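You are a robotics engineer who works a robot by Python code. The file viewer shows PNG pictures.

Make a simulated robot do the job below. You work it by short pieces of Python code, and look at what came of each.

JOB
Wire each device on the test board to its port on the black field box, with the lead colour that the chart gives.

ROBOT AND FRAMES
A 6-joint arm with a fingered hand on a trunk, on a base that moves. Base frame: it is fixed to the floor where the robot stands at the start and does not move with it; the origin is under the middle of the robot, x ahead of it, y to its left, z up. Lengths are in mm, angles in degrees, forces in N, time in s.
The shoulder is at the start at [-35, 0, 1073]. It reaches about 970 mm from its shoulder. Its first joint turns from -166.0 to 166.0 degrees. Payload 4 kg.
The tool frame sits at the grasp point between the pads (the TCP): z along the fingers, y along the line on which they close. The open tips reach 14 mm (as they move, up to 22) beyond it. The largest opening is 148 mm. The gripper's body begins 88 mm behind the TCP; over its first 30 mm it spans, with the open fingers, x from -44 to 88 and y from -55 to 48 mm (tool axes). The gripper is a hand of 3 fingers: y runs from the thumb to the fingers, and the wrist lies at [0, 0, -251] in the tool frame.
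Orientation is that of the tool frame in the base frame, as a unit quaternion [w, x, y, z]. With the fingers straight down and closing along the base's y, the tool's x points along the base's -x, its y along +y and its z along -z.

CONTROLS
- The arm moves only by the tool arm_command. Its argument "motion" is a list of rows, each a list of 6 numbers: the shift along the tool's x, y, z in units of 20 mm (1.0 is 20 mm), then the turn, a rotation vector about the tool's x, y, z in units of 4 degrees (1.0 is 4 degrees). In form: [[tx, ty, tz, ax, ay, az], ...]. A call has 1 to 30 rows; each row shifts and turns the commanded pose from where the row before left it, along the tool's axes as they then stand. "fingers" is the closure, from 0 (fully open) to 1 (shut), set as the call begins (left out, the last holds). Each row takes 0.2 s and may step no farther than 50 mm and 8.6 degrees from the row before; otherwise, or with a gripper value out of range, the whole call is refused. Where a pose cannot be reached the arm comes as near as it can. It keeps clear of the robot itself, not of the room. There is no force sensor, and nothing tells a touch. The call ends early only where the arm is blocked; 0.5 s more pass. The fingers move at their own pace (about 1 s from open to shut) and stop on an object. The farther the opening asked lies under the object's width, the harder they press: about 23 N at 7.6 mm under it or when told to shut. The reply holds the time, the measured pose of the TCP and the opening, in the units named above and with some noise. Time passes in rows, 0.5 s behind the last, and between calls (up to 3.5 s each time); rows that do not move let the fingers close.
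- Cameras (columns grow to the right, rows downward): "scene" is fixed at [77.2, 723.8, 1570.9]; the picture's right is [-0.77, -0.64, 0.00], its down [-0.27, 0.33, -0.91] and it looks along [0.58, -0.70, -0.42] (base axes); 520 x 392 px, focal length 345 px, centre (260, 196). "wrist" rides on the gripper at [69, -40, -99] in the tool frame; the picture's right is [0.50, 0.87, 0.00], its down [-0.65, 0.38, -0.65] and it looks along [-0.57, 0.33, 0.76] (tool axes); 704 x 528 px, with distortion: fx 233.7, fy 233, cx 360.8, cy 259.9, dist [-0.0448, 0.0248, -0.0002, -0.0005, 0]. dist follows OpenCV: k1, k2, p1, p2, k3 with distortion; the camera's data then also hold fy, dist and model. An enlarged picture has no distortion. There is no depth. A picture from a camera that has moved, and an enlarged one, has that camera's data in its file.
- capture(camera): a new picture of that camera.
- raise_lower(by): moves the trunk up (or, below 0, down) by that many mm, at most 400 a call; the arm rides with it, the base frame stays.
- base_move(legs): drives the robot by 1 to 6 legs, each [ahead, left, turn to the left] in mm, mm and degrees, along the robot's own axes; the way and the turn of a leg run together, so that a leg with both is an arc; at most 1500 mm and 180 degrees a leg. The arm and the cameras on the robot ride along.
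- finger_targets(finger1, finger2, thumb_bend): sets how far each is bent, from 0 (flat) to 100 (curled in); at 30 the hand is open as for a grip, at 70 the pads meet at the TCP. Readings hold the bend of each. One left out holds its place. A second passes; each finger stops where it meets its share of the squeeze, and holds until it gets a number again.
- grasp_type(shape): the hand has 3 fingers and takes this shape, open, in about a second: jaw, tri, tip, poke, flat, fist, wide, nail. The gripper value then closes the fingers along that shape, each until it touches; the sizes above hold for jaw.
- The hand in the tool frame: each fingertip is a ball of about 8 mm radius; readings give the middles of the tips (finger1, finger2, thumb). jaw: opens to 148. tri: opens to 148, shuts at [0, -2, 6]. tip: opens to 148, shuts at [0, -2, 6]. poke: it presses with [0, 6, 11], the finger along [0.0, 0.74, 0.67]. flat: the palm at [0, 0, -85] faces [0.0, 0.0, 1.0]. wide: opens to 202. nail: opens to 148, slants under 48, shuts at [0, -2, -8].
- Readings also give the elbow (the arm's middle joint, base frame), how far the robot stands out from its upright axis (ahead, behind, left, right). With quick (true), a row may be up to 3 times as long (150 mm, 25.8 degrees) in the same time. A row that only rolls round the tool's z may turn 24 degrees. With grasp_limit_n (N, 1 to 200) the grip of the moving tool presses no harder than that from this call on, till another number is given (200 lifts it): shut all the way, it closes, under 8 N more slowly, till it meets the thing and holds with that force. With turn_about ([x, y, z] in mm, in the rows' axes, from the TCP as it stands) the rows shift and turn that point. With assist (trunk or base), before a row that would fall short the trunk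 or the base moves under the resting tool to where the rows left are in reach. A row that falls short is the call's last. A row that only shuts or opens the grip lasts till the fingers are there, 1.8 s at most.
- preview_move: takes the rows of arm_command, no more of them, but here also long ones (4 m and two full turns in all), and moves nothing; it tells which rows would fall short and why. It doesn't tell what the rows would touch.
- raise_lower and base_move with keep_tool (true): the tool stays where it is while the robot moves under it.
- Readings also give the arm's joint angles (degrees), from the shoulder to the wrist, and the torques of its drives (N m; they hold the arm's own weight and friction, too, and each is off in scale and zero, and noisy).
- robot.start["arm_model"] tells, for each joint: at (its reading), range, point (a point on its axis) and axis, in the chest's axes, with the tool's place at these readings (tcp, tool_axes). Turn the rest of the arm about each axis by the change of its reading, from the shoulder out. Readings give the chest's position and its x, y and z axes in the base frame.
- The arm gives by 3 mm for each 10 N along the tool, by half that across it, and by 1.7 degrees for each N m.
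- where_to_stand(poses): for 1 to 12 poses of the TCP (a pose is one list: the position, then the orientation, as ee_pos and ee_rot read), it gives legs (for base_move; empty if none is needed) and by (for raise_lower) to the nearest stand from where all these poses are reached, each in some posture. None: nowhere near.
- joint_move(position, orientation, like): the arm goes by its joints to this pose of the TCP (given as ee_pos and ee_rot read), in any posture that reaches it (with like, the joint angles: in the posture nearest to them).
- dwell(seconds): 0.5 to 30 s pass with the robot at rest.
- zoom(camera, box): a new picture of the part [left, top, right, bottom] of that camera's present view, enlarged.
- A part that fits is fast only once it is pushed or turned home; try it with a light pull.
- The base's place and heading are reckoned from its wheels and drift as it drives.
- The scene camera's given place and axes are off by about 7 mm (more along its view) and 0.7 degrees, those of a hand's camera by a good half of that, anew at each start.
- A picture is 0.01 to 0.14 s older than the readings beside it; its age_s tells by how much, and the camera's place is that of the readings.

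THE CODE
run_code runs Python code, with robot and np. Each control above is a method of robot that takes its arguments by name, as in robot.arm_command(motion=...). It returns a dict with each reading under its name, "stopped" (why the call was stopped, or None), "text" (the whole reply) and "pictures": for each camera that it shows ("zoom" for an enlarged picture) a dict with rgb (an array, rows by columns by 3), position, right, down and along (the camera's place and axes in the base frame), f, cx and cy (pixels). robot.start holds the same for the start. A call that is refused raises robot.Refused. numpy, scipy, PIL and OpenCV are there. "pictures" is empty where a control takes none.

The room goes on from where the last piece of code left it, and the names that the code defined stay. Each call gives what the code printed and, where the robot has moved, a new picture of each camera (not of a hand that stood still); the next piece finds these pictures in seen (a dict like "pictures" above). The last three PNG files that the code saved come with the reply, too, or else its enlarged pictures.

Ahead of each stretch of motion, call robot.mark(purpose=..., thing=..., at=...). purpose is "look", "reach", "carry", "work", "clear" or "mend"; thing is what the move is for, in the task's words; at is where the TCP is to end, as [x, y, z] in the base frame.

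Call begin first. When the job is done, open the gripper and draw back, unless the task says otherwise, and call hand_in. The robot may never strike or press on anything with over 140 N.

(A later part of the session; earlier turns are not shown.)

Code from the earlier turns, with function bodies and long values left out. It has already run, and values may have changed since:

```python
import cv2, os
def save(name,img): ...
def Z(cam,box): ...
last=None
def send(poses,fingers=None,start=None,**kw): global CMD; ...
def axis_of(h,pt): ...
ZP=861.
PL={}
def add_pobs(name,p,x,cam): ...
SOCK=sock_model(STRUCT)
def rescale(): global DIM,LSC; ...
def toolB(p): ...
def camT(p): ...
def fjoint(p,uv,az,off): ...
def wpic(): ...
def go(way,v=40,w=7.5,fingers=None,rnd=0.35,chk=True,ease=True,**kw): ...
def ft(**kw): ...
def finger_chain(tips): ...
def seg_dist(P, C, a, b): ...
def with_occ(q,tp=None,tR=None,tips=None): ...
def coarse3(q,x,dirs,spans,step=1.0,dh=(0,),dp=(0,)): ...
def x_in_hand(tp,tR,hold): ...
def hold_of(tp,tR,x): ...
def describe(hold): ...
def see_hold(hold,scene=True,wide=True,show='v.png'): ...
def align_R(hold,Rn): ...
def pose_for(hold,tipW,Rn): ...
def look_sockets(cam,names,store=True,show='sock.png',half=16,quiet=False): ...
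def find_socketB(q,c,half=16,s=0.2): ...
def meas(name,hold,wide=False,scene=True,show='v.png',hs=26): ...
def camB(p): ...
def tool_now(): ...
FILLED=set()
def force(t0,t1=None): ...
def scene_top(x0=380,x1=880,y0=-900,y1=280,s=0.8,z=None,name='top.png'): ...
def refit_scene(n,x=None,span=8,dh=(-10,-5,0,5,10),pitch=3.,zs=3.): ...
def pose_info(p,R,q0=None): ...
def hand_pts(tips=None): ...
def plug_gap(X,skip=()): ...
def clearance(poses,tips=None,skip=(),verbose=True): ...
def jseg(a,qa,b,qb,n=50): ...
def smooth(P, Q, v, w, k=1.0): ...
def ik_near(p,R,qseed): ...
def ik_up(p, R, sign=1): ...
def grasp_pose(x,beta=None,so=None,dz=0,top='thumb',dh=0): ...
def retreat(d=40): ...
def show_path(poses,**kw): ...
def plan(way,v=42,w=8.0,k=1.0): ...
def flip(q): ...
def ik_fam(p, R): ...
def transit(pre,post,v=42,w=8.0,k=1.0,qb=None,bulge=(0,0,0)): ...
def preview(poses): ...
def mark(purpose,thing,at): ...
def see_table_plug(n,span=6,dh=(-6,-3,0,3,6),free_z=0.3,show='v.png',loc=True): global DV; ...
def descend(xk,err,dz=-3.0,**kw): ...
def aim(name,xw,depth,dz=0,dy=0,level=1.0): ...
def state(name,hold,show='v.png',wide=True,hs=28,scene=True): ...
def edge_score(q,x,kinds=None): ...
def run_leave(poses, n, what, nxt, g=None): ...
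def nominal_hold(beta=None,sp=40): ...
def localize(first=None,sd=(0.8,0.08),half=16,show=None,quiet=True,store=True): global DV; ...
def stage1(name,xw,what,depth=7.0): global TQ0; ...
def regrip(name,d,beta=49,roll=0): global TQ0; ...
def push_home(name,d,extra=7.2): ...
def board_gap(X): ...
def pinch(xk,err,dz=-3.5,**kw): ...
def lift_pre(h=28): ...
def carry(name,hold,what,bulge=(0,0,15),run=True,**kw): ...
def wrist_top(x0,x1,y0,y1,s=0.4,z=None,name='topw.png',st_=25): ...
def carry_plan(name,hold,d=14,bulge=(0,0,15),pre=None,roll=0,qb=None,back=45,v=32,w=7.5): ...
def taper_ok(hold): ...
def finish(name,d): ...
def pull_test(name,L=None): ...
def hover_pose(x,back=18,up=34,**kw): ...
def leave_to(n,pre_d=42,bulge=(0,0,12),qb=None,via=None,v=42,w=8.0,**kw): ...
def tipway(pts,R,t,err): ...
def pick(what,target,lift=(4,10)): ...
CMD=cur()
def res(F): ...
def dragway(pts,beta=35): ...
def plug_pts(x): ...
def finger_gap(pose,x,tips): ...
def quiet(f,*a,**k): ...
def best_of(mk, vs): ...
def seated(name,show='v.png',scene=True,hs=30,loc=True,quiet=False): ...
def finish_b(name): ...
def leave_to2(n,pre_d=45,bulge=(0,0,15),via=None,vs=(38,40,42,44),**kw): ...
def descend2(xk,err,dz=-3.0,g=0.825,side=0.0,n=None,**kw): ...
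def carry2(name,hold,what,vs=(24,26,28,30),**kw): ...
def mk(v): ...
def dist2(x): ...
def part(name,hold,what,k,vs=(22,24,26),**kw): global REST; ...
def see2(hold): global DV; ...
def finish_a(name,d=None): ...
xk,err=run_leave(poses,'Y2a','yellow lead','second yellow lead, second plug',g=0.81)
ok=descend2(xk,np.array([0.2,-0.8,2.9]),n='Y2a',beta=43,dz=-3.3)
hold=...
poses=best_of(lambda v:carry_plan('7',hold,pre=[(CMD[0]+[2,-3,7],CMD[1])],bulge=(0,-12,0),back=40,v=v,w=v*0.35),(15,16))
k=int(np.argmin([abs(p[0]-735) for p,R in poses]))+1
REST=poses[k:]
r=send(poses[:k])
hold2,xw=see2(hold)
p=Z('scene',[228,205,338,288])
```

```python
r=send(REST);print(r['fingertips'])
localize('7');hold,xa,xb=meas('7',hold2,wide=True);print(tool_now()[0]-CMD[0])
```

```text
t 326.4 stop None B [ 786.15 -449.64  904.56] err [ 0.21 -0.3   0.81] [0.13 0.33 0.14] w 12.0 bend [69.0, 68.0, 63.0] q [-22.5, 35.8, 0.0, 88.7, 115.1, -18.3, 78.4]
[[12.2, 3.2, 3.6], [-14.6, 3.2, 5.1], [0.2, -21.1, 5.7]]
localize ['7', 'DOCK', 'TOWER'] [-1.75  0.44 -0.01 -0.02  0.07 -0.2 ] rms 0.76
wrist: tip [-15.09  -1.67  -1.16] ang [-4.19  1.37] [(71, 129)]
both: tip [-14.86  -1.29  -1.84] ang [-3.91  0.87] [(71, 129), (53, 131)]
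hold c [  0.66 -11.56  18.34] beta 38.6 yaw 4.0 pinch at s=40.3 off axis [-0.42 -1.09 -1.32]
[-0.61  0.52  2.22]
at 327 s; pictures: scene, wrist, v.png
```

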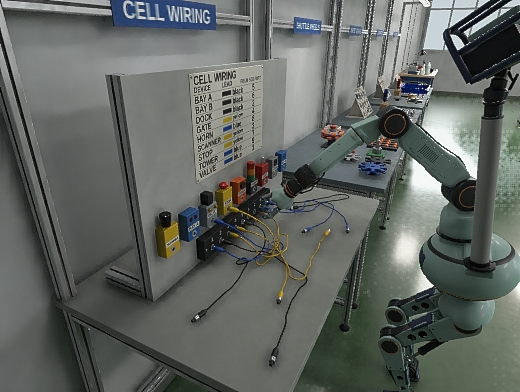

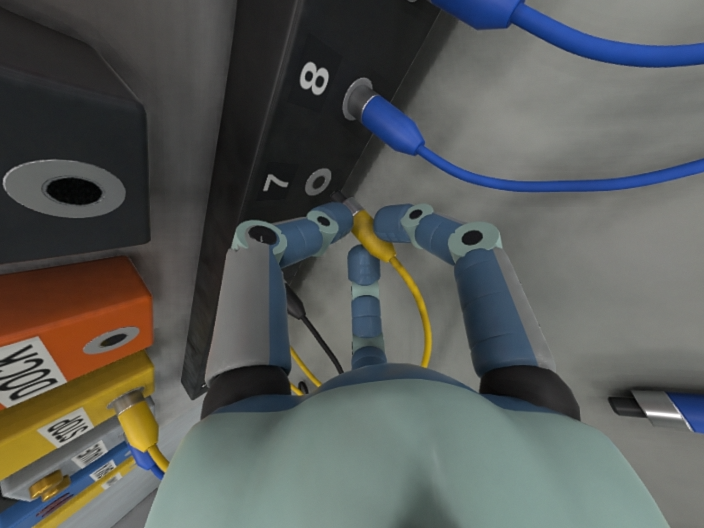

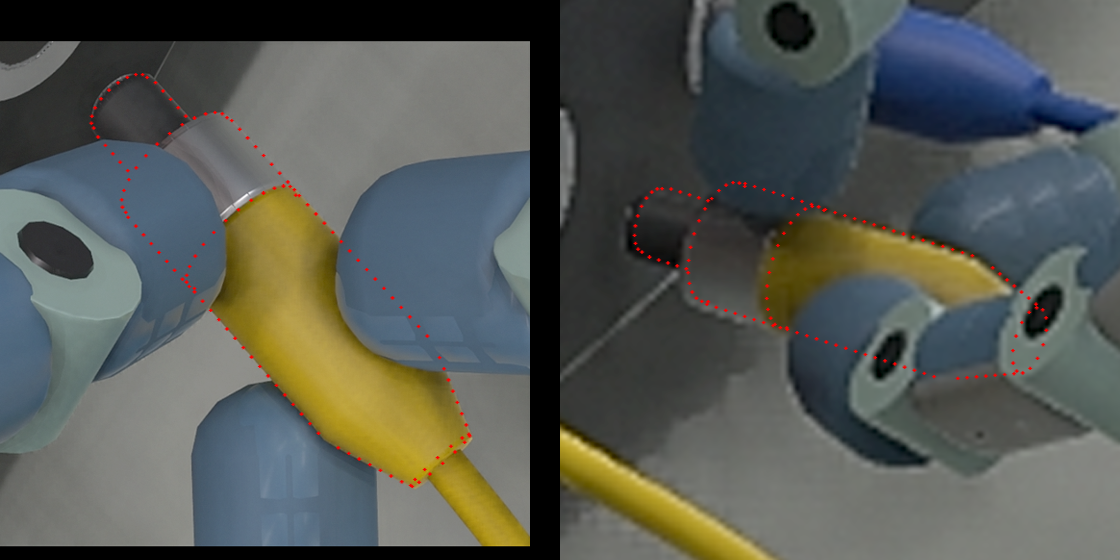

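```python
ERR=np.array([0.0,0.4,2.2])
d,xw,hold=stage1('7',xb,'yellow lead into port 7',depth=8)
```

```text
t 329.5 stop None B [ 807.64 -450.21  908.36] err [-1.24  0.58  2.16] [-0.06 -0.09 -0.02] w 13.3 bend [69.0, 67.0, 63.0] q [-20.6, 37.7, 0.0, 83.8, 129.5, -16.7, 59.7]
localize ['DOCK', 'TOWER'] [-0.22 -0.3  -0.84  0.08  0.01 -0.01] rms 0.27
SEATED depth 4.3 (scan 4.2) off [-0.02  0.05] ang [-0.97  0.61] [(54, 129), (46, 131)] force [ 7.75 -0.08 -1.06] tool err [-2.32  1.23  2.25]
hold c [ 0.7  -9.66 17.78] beta 38.8 yaw 4.9 pinch at s=39.8 off axis [-1.41 -1.   -1.05]
tips [[9.7, 4.9, 4.4], [-14.5, 4.5, 4.4], [0.2, -21.1, 5.7]] [69.0, 67.0, 63.0]
at 329 s; pictures: scene, wrist, v.png
```

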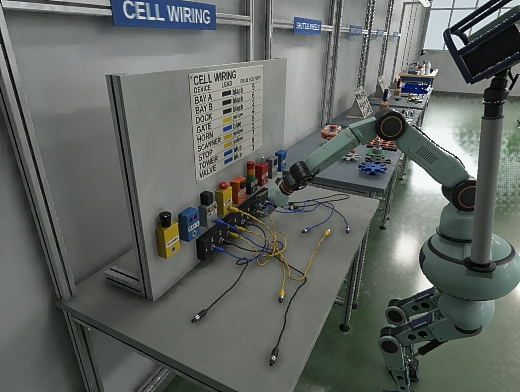

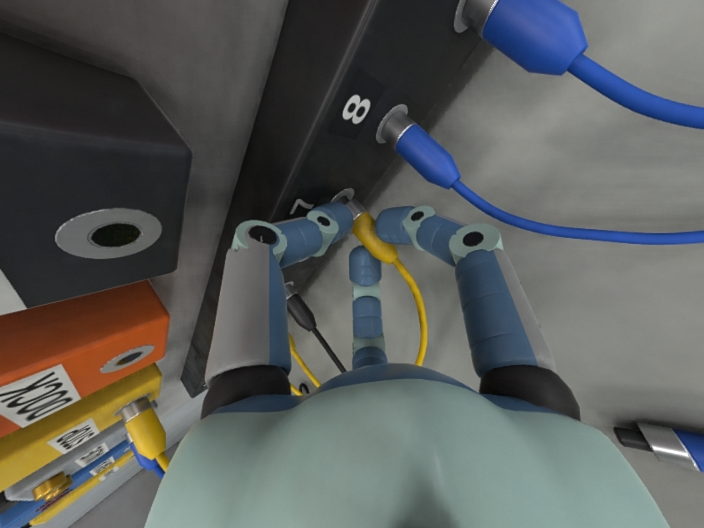

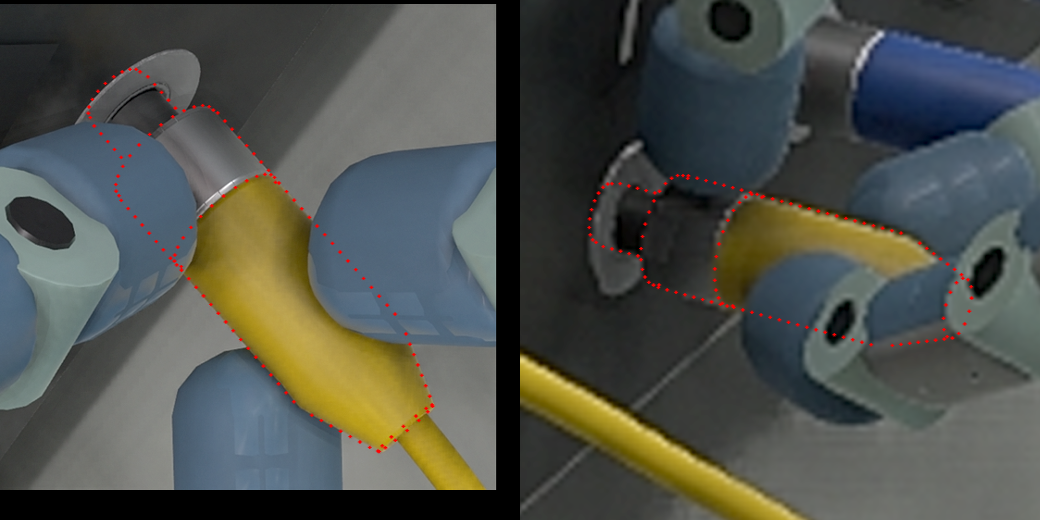

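```python
d,xw,hold=regrip('7',4.7,roll=-2)
```

```text
t 330.9 stop None B [ 796.98 -449.28  906.26] err [1.52 0.3  2.23] [ 0.   -0.08  0.07] w 29.3 bend [65.0, 63.0, 62.0] q [-23.5, 36.8, 0.0, 92.6, 75.2, -21.6, 116.8]
localize ['DOCK', 'TOWER'] [-0.4   0.2   0.83 -0.01 -0.01  0.02] rms 0.08
SEATED depth 4.1 (scan 3.4) off [-0.13  0.2 ] ang [-2.47  3.84] [(72, 127), (90, 131)] force [0. 0. 0.] tool err [0.65 0.17 2.71]
hold c [ -0.98 -13.77  26.44] beta 45.4 yaw 2.8 pinch at s=51.4 off axis [1.39 0.84 0.73]
tips [[16.4, 8.7, 4.7], [-18.6, 9.5, 4.9], [0.4, -22.9, 5.5]] [65.0, 63.0, 62.0]
at 331 s; pictures: scene, wrist, v0.png
```

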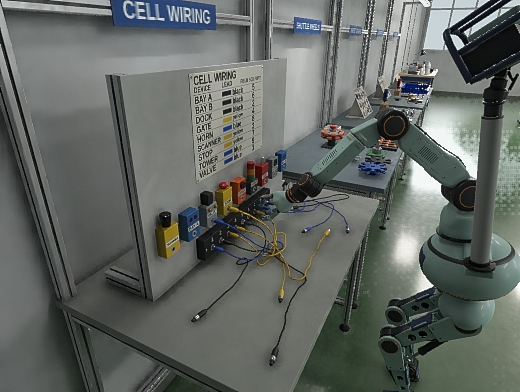

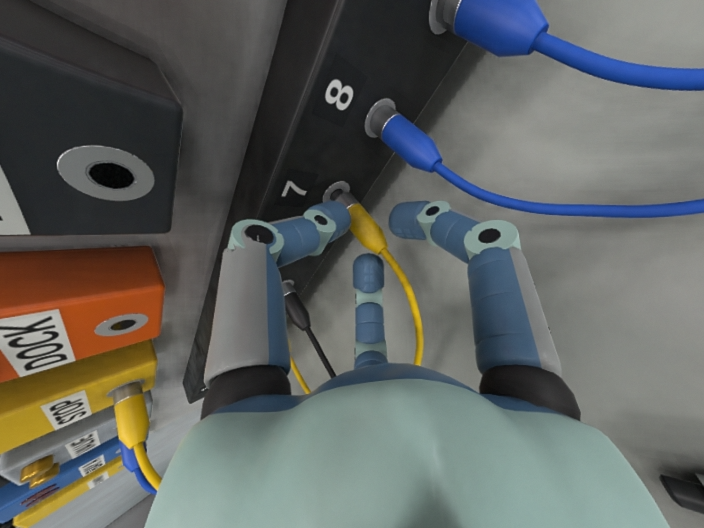

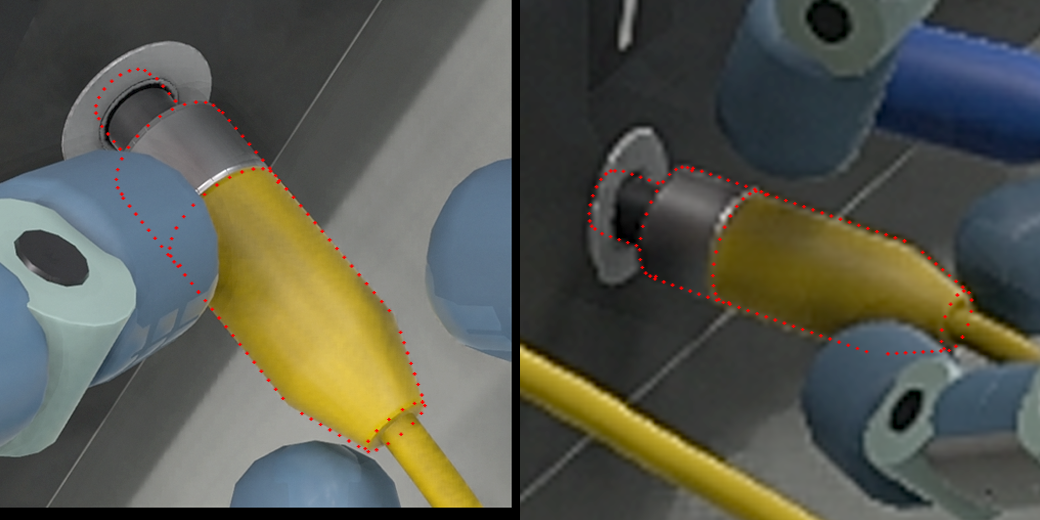

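```python
d,xw,hold=finish_a('7')
if d>9.3:
    d,xw,hold=pull_test('7',L=8.5)
    if d>9.5: FILLED.add('7');print('DONE')
```

```text
t 332.2 bend [71.0, 68.0, 67.0] w 7.3 tips [[9.8, 4.1, 0.7], [-12.1, 6.0, 3.9], [0.0, -15.9, 6.1]] None
localize ['DOCK', 'TOWER'] [-1.16  0.26  0.62  0.1  -0.01  0.03] rms 0.25
SEATED depth 4.1 (scan 4.1) off [-0.03 -0.14] ang [-0.91 -3.01] [(49, 125), (56, 131)] force [ 2.14  0.09 -2.74] tool err [0.32 0.44 3.65]
hold c [ -0.22 -14.79  26.03] beta 52.3 yaw 1.0 pinch at s=50.9 off axis [-0.4   0.95  0.74]
tips [[9.8, 4.1, 0.7], [-12.1, 6.0, 3.9], [0.0, -15.9, 6.1]] [71.0, 68.0, 67.0]
taper 50.9 -1.2 -0.4
t 333.7 stop None B [ 805.53 -450.46  905.76] err [-3.1  -0.88  1.73] [0.04 0.21 0.24] w 12.6 bend [71.0, 68.0, 65.0] q [-23.2, 37.9, 0.0, 90.3, 78.7, -20.9, 112.8]
localize ['DOCK', 'TOWER'] [-0.58  0.3   0.34  0.03 -0.    0.02] rms 0.09
SEATED depth 9.8 (scan 9.3) off [-0.37 -0.27] ang [-2.6  -1.91] [(45, 127), (33, 131)] force [13.67  0.98 -0.16] tool err [-4.62  1.01  2.26]
hold c [  0.18 -13.94  23.4 ] beta 50.9 yaw 2.9 pinch at s=49.0 off axis [-0.84  1.63  1.38]
tips [[8.4, 5.3, 1.4], [-12.6, 6.6, 3.3], [0.6, -20.2, 7.1]] [71.0, 68.0, 65.0]
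t 334.8 stop None B [ 803.59 -450.44  905.36] err [ 3.46 -0.86  1.33] [ 0.07 -0.16  0.1 ] w 6.7 bend [71.0, 68.0, 66.0] q [-23.3, 37.4, 0.0, 91.4, 76.2, -21.4, 115.6]
localize ['DOCK', 'TOWER'] [-0.36  0.13 -0.78  0.08  0.01  0.  ] rms 0.27
SEATED depth 9.7 (scan 9.3) off [-0.13 -0.46] ang [-1.   -3.02] [(36, 125), (40, 131)] force [-3.16 -0.48 -1.05] tool err [ 1.68 -0.04  2.77]
hold c [ -0.67 -14.92  25.3 ] beta 52.4 yaw 1.0 pinch at s=50.2 off axis [-1.17  0.34  0.29]
tips [[8.6, 2.8, 1.0], [-13.3, 4.9, 2.4], [-0.2, -16.1, 5.3]] [71.0, 68.0, 66.0]
DONE
at 335 s; pictures: scene, wrist, v1.png, v0.png, v.png
```

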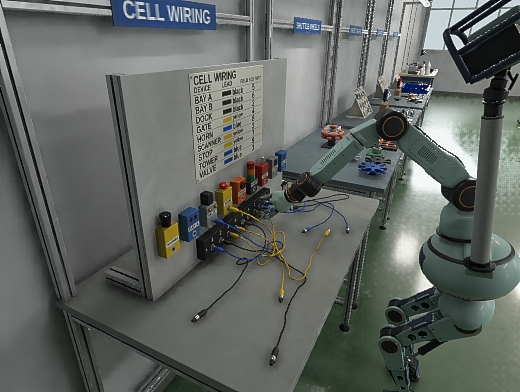

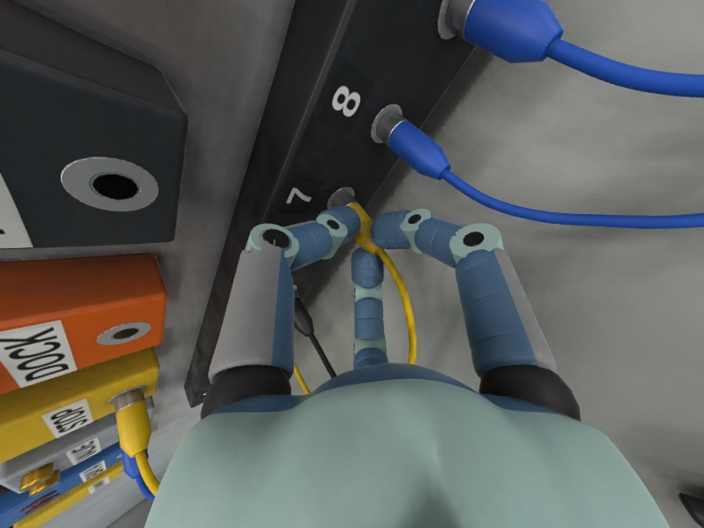

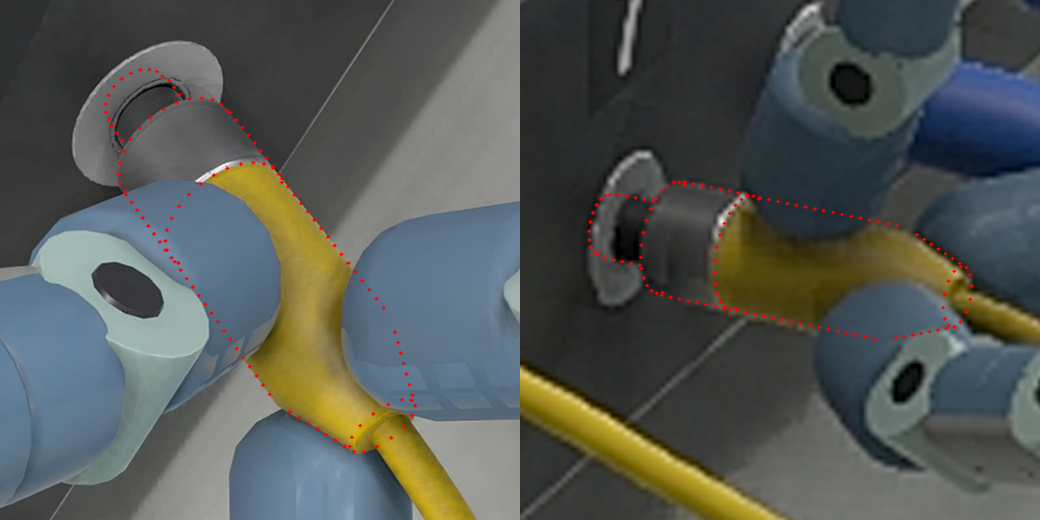

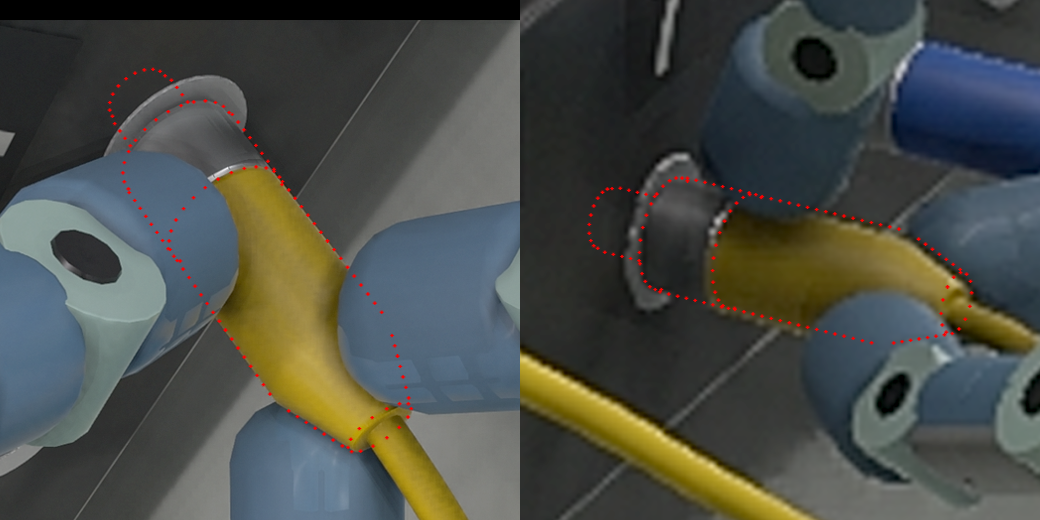

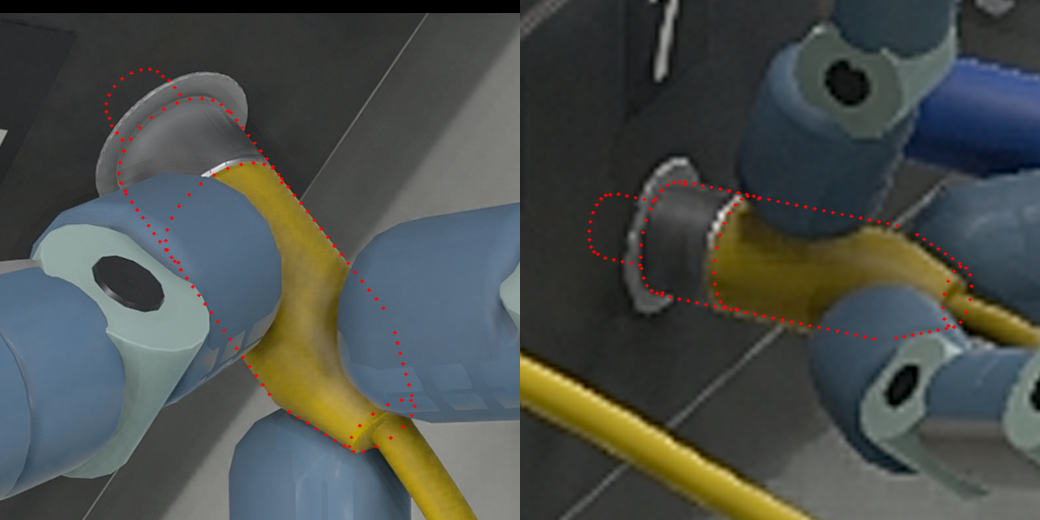

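```python
qs,im=scene_top(380,880,-950,210,s=0.75)
p=Z('scene',[272,185,359,250]);save('b.png',cv2.resize(p['rgb'],None,fx=2.2,fy=2.2,interpolation=cv2.INTER_CUBIC))
```

```text
at 335 s; pictures: top.png, b.png
```

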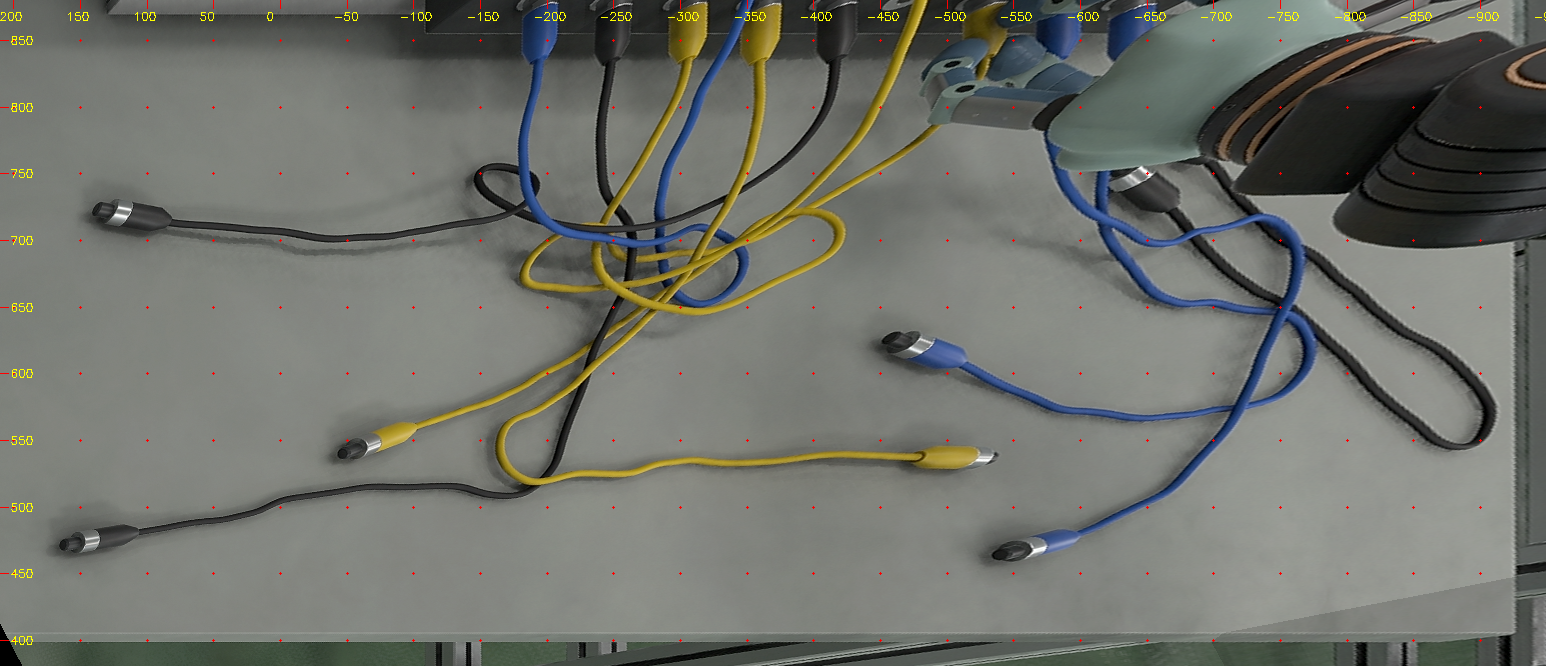

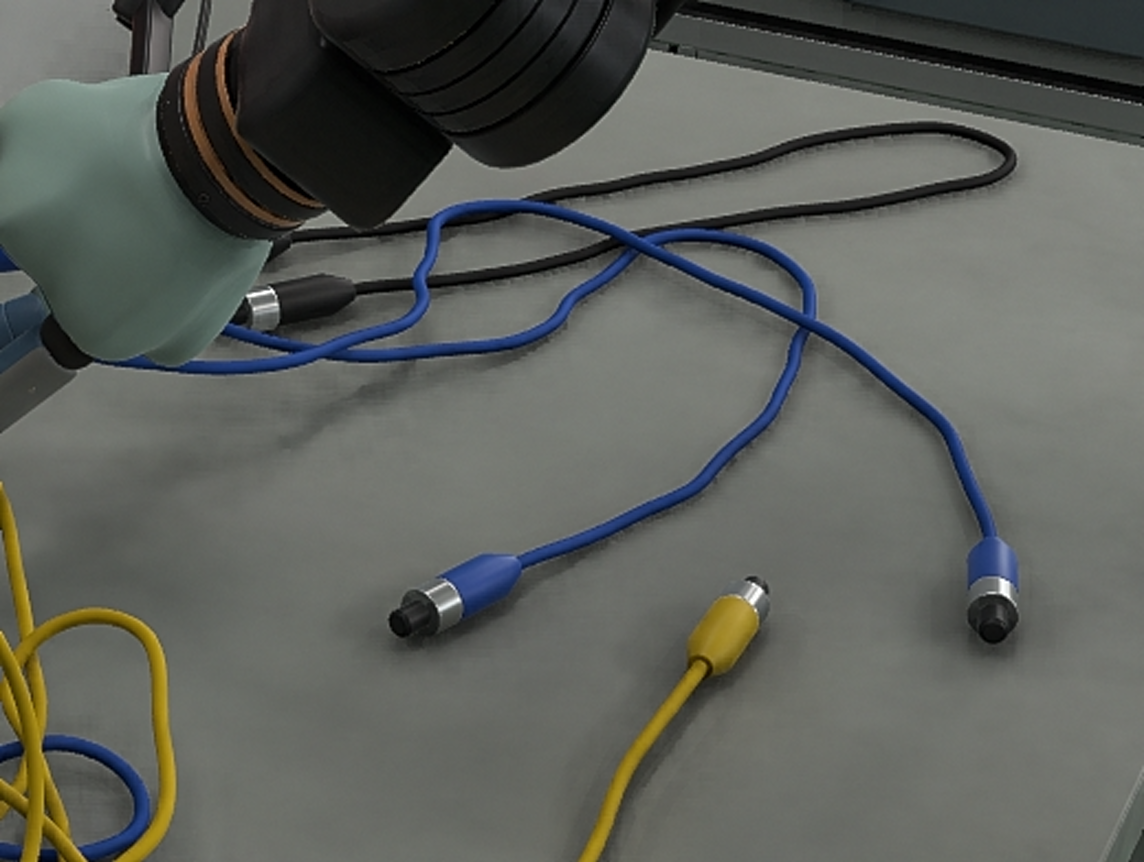

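```python
PL['K3b']=np.array([745,-640,ZP,51,0.])
def leave_hi(n,up=50,back=10,pre_d=45,bulge=(0,0,15),vs=(38,40,42,44),via=None,**kw):
    hv=hover_pose(PL[n],back=back,up=up,**kw);hv=(hv[0]-ERR,hv[1])
    ps=best_of(lambda v:[CMD]+transit([retreat(pre_d)]+(via or []),[(hv[0]+[0,0,14]-4*axis_of(PL[n][3],0),hv[1]),hv],bulge=bulge,v=v,w=min(8.2,v/42*8)),vs)
    show_path(ps,skip=tuple(k for k in FILLED if np.linalg.norm(SOCK[k]-CMD[0])<60));return ps
poses=leave_hi('K3b',up=48,bulge=(-10,0,22),beta=41)
xk,err=run_leave(poses,'K3b','yellow lead','last black lead, first plug',g=0.81)
qs,im=wrist_top(580,840,-800,-540,s=0.3,z=ZP-3)
p=Z('scene',[272,170,359,235]);save('b.png',cv2.resize(p['rgb'],None,fx=2.2,fy=2.2,interpolation=cv2.INTER_CUBIC))
```

```text
ok True min j5 2.3 step 14.3 v 38 n 11
ik ok True n 11 end [14. 32.  0. 95. 64. 44. 66.] min [-24.  21.   0.  91.  64. -22.  66.] max [ 14.  37.   0. 107.  76.  44. 116.] maxstep 14.3
clearance {'board': (14.3, 'tip', 0), 'table': (39.3, 'tip', 0), 'plugs': (11.4, 'j3', 0)}
[[ 800. -450.  904.  -24.   37.   92.   76.  -22.  116.]
 [ 765. -461.  939.  -23.   29.  100.   76.  -19.  114.]
 [ 746. -515.  953.  -14.   23.  106.   67.   -2.  107.]
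 [ 733. -573.  953.   -2.   21.  106.   70.   16.   87.]
 [ 727. -630.  939.    8.   25.  101.   66.   34.   75.]
 [ 728. -662.  913.   14.   32.   95.   64.   44.   66.]]
t 338.0 stop None B [ 728.28 -661.95  915.06] err [ 0.53 -0.25  2.15] [ 0.23 -0.11  0.07] w 26.6 bend [63.0, 63.0, 63.0] q [14.0, 31.8, 0.0, 94.7, 63.9, 44.4, 67.0]
[[19.1, 10.7, 6.3], [-19.0, 11.2, 6.2], [-0.5, -21.2, 5.8]]
K3b [ 746.81 -639.68  854.98   51.99    0.34] [(66, 129)] moved [ 1.81  0.32 -0.2   0.99  0.34] tool err [0.45 1.11 2.92]
at 338 s; pictures: scene, wrist, v.png, topw.png, b.png
```

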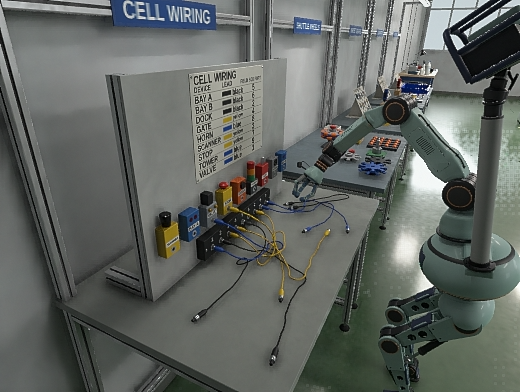

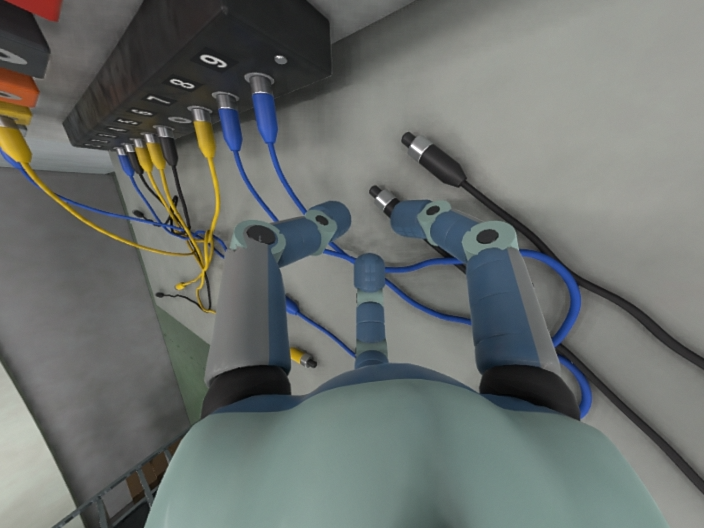

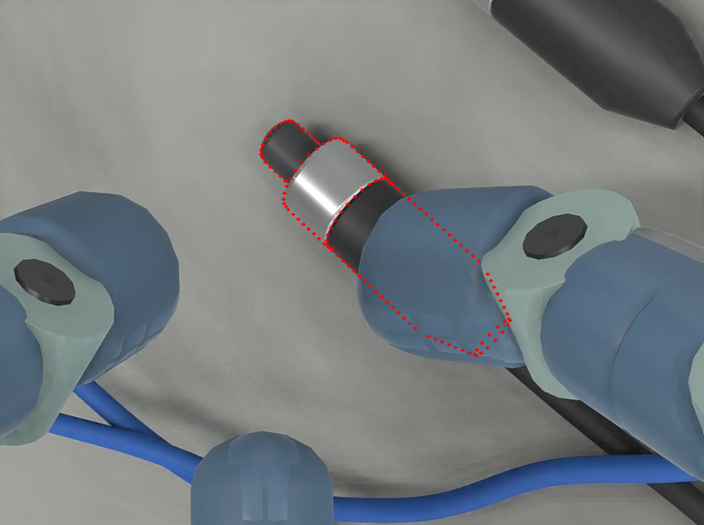

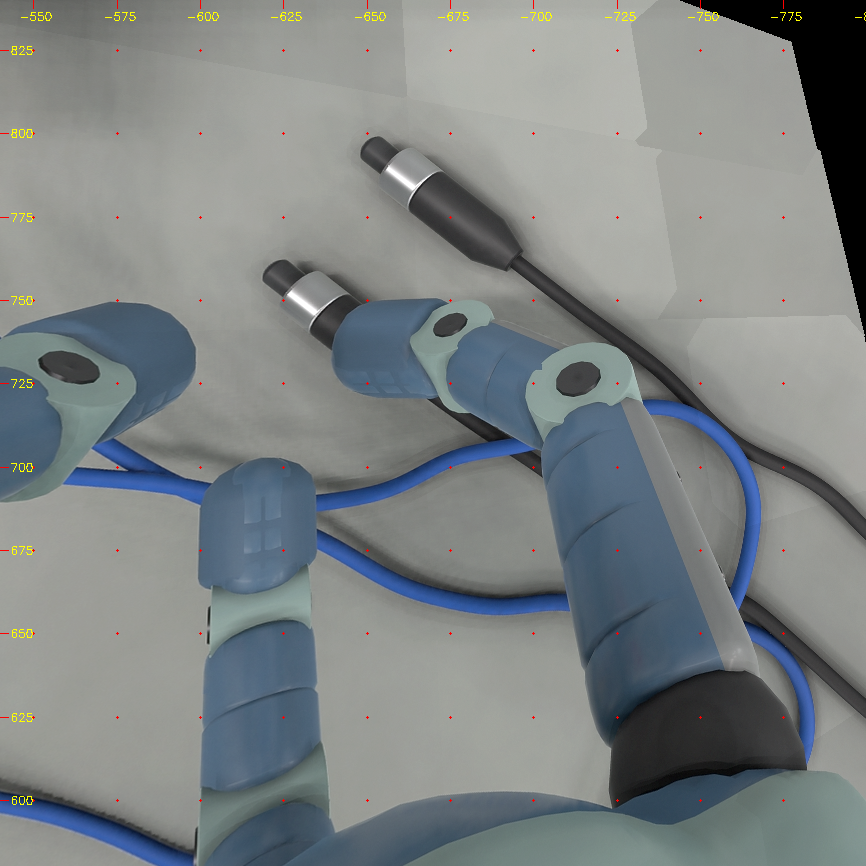

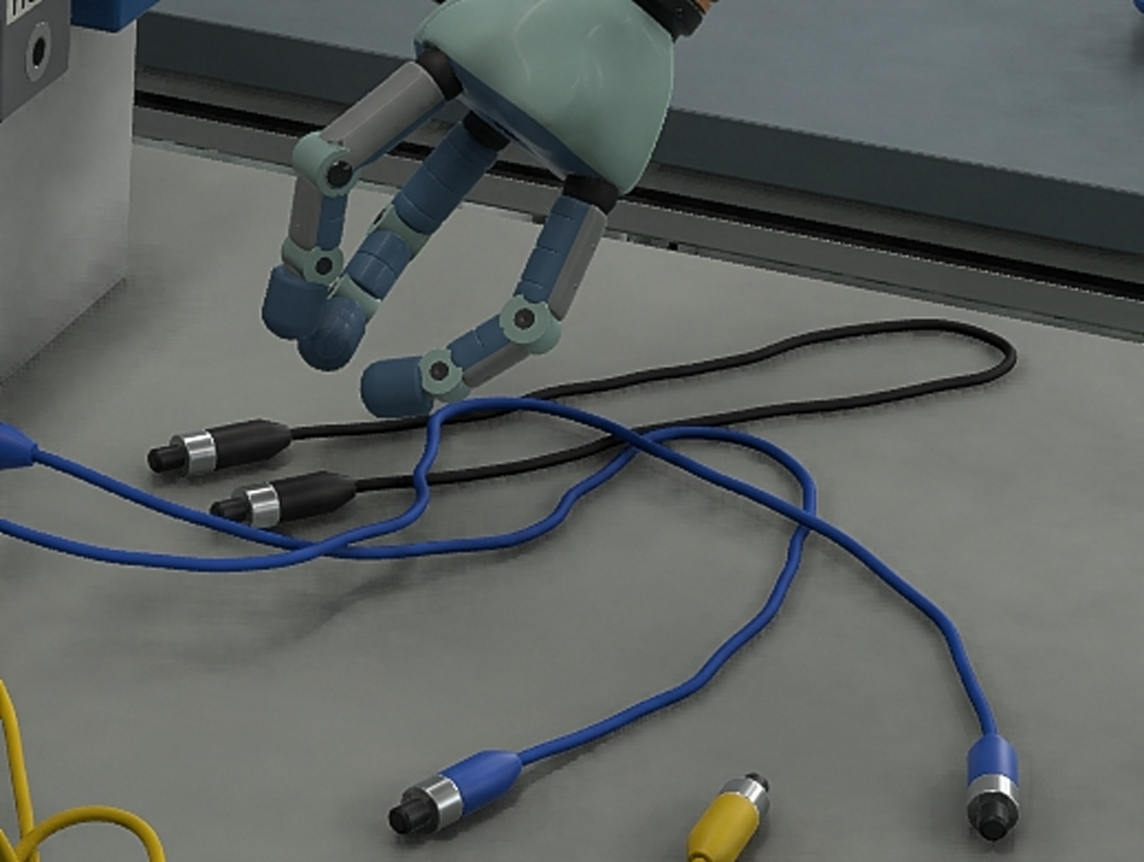

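```python
PL['K3a']=np.array([781,-668,ZP,51,0.]);PL['K3a'],_=see_table_plug('K3a',show=None)
print(finger_gap(grasp_pose(xk,beta=40),PL['K3a'],[[17.5,10,6],[-17.5,10,6],[0,-21,6]]))
ok=descend2(xk,np.array([0.2,0.8,2.8]),n='K3b',beta=40,dz=-3.3,g=0.84)
if ok: hold,xw=pick('last black lead, first plug','6')
```

```text
K3a [ 783.02 -667.76  854.42   51.62    0.67] [(123, 129)] moved [ 2.02  0.24 -0.75  0.62  0.67] tool err [0.45 1.11 2.92]
[np.float64(2.0), np.float64(48.2)]
t 339.7 stop None B [ 737.09 -657.35  863.96] err [ 1.37 -2.92  3.03] [ 0.16 -0.32  0.09] w 23.2 bend [65.0, 65.0, 64.0] q [12.7, 37.9, 0.0, 92.4, 66.2, 42.1, 63.0]
[[16.2, 7.9, 4.1], [-18.0, 8.1, 5.7], [-0.4, -19.7, 5.9]] [array([ 746.3, -668.3,  856.2]), array([ 719.9, -646.6,  854.8])] [-0.12 -1.26  3.5 ]
K3b [ 746.74 -640.14  854.18   51.52    0.36] [(84, 129)] moved [-0.07 -0.46 -0.8  -0.47  0.02] tool err [-0.01 -1.08  3.31]
hold c [-0.75 -7.97 20.18] beta 39.9 yaw 0.6 pinch at s=42.1 off axis [ 0.07 -0.95 -1.14]
t 341.6 bend [67.0, 67.0, 64.0] w 13.5 tips [[13.1, 5.4, 5.0], [-12.7, 6.4, 5.1], [-0.4, -19.7, 5.9]] None
t 342.4 stop None B [ 738.32 -655.47  872.26] err [ 2.61 -1.04  1.33] [ 0.16 -0.32  0.09] w 13.9 bend [67.0, 67.0, 64.0] q [12.7, 37.0, 0.0, 92.4, 65.3, 42.4, 64.3]
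t 343.3 bend [68.0, 69.0, 63.0] w 12.0 tips [[13.1, 2.6, 4.2], [-13.0, 2.4, 2.9], [-0.7, -21.3, 5.2]] None
plug [ 749.11 -637.66  865.95   52.33    1.62] [(70, 129)]
hold c [ -0.71 -12.45  18.64] beta 38.6 yaw -0.2 pinch at s=41.1 off axis [ 0.7  -1.54 -1.92]
at 343 s; pictures: scene, wrist, v.png
```

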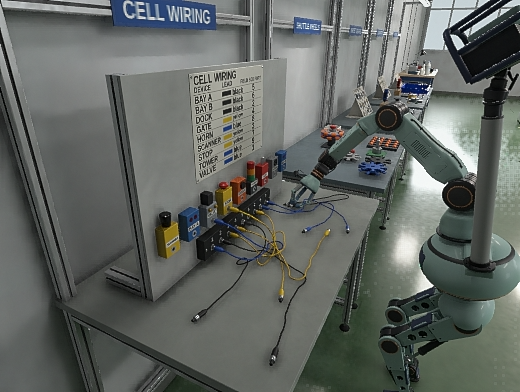

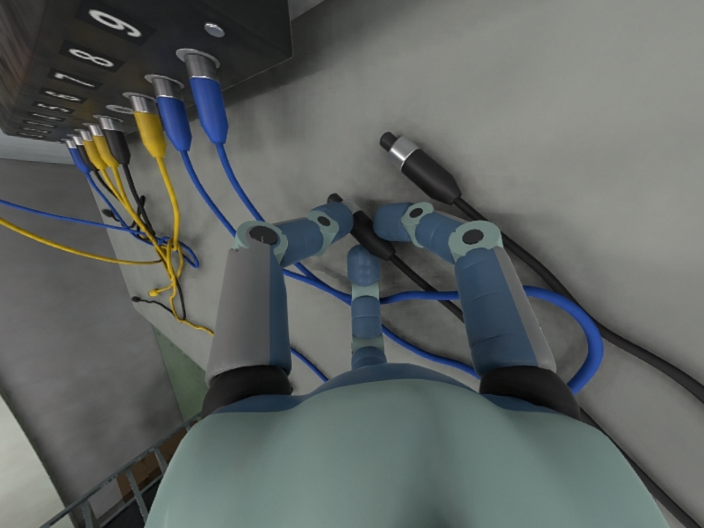

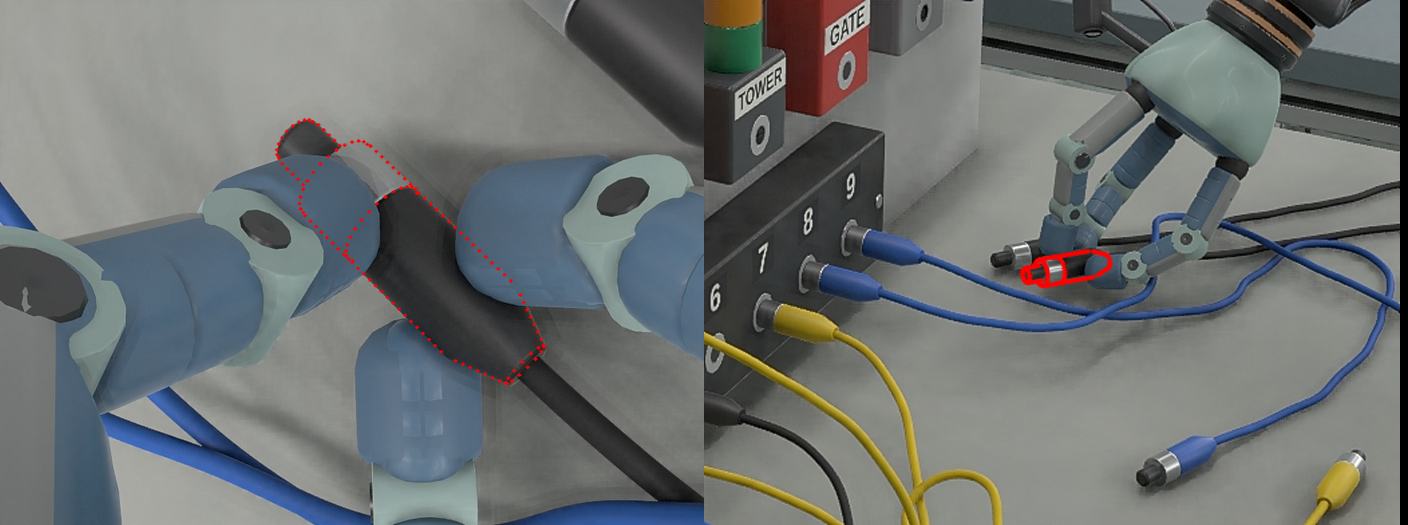

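```python
a=axis_of(52,0)
pre=[(CMD[0]+14*a+[0,0,14],CMD[1]),(CMD[0]+30*a+[-6,0,46],CMD[1])]
poses=best_of(lambda v:carry_plan('6',hold,pre=pre,bulge=(-12,0,20),back=42,v=v,w=v*0.33),(18,19,20,21,22));show_path(poses)
k=int(np.argmin([abs(p[1]+470) for p,R in poses]))+1
mark('carry','last black lead, first plug',poses[-1][0]);REST=poses[k:]
r=send(poses[:k]);print(r['fingertips'])
hold2,xw=see2(hold)
p=Z('scene',[250,185,380,283]);save('b.png',cv2.resize(p['rgb'],None,fx=2.2,fy=2.2,interpolation=cv2.INTER_CUBIC))
```

```text
ok True min j5 2.5 step 5.8 v 21 n 17
ik ok True n 17 end [-27.  39.   0.  82. 123. -24.  73.] min [-28.  24.   0.  82.  62. -24.  64.] max [ 13.  39.   0. 106. 123.  42.  83.] maxstep 5.8
clearance {'board': (23.5, 'tip', 16), 'table': (14.1, 'tip', 0), 'plugs': (15.4, 'j3', 16)}
[[ 740. -649.  878.   12.   36.   92.   65.   42.   66.]
 [ 747. -628.  912.   10.   33.   92.   62.   41.   72.]
 [ 741. -592.  927.    5.   28.   99.   69.   32.   75.]
 [ 736. -552.  934.   -2.   25.  104.   79.   20.   77.]
 [ 734. -511.  936.  -10.   24.  106.   88.    9.   79.]
 [ 735. -471.  932.  -17.   25.  104.   98.   -3.   80.]
 [ 739. -432.  924.  -24.   29.   99.  107.  -14.   82.]
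 [ 756. -400.  913.  -28.   35.   89.  117.  -23.   80.]
 [ 786. -398.  906.  -27.   39.   82.  123.  -24.   73.]]
t 346.1 stop None B [ 735.57 -471.71  933.76] err [ 0.34 -0.6   1.36] [ 0.23 -0.06  0.01] w 12.0 bend [68.0, 69.0, 63.0] q [-17.3, 25.1, 0.0, 104.1, 98.6, -2.5, 79.4]
[[13.1, 2.6, 4.2], [-13.3, 3.3, 3.1], [-0.7, -21.3, 5.2]]
wrist [ 756.22 -464.08  928.69   19.56    0.78] [(65, 129)]
hold c [ -0.76 -12.47  17.75] beta 40.4 yaw -3.0 pinch at s=40.9 off axis [-0.42 -0.48 -0.59]
both [ 755.91 -464.39  929.04   19.63    0.71] [(63, 129), (66, 135)]
hold c [ -0.56 -12.42  17.23] beta 40.4 yaw -3.0 pinch at s=40.5 off axis [-0.63 -0.22 -0.31]
at 347 s; pictures: scene, wrist, v.png, b.png
```

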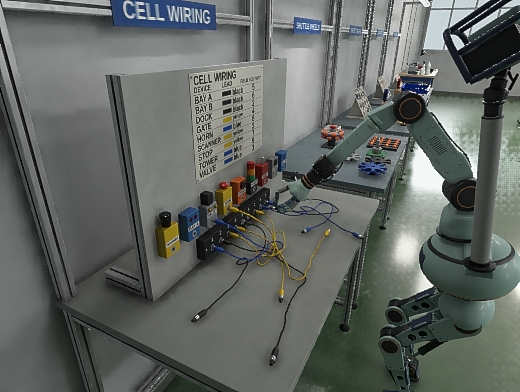

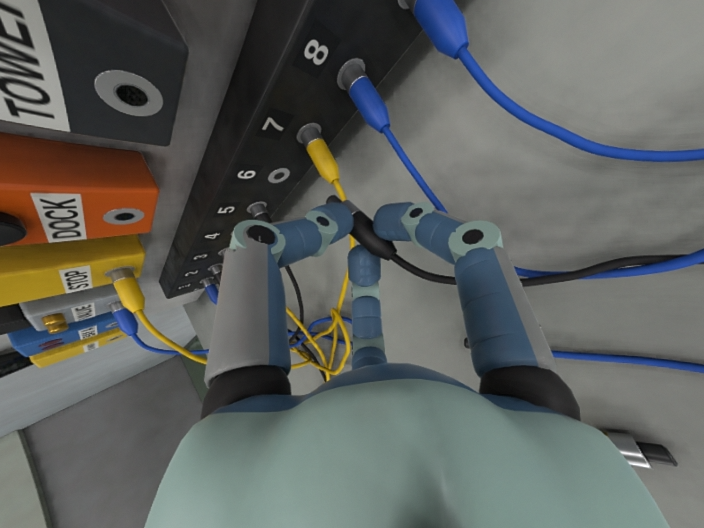

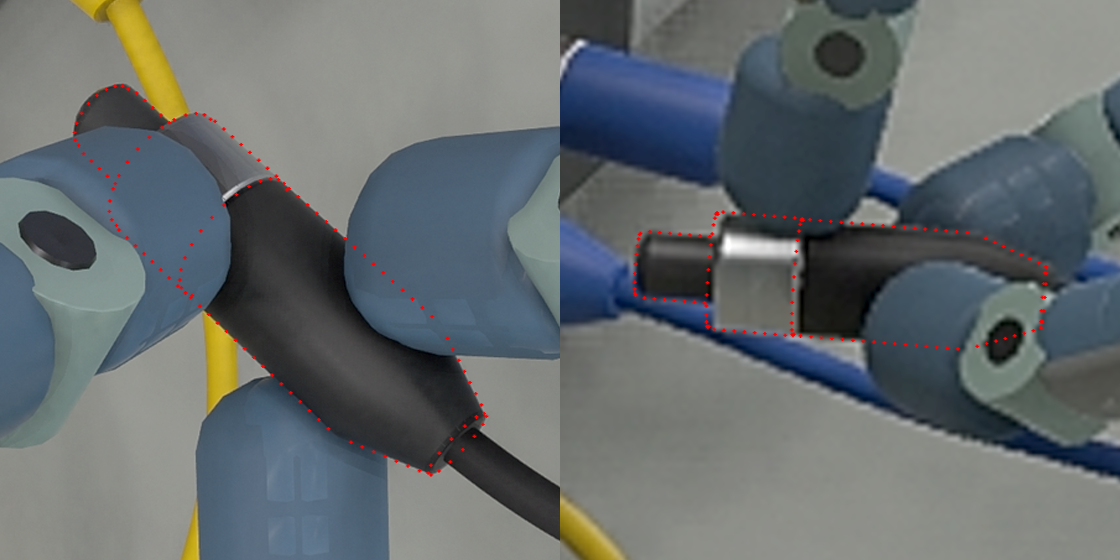

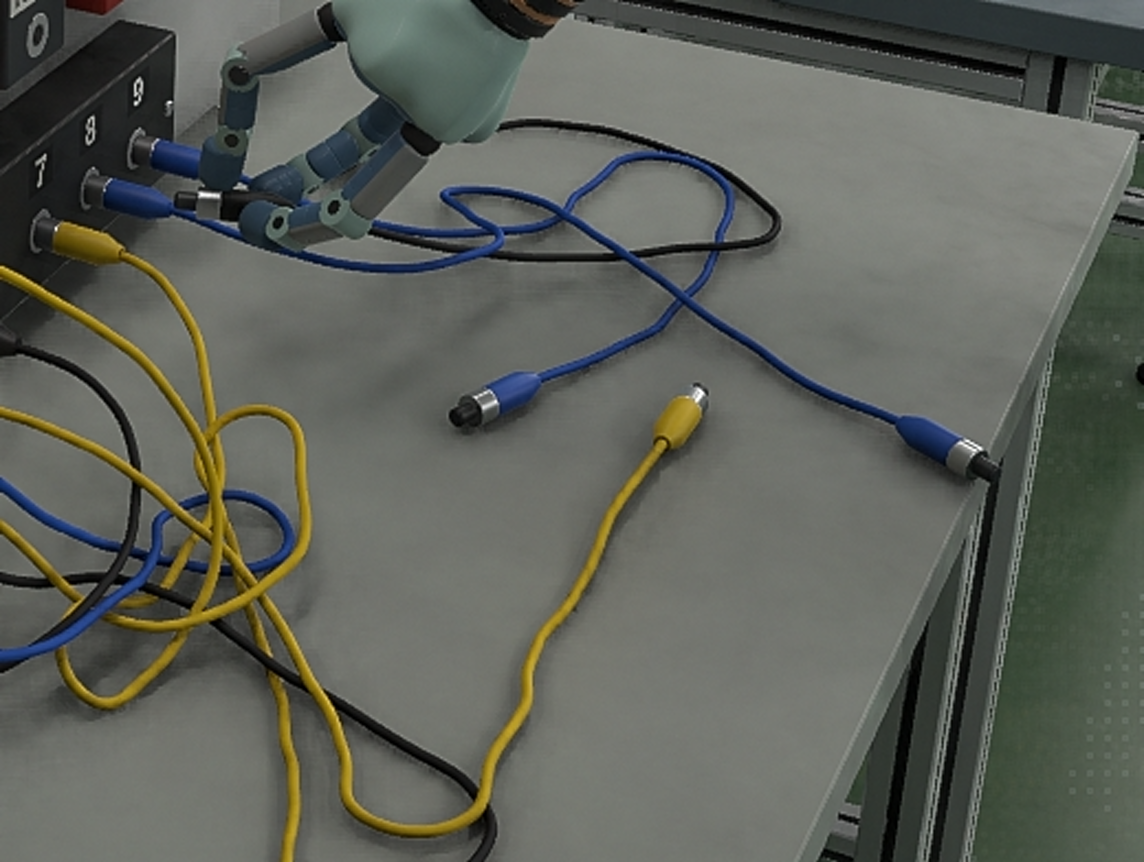

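```python
qs,im=scene_top(340,880,-950,-250,s=0.5)
im=refit_scene('B3b',x=[412,-548,ZP,150,0],span=18,dh=(-20,-10,0,10,20));save('v.png',im)
```

```text
B3b [ 415.76 -531.53  855.17  152.57    0.01] [(86, 143)]
at 347 s; pictures: top.png, v.png
```

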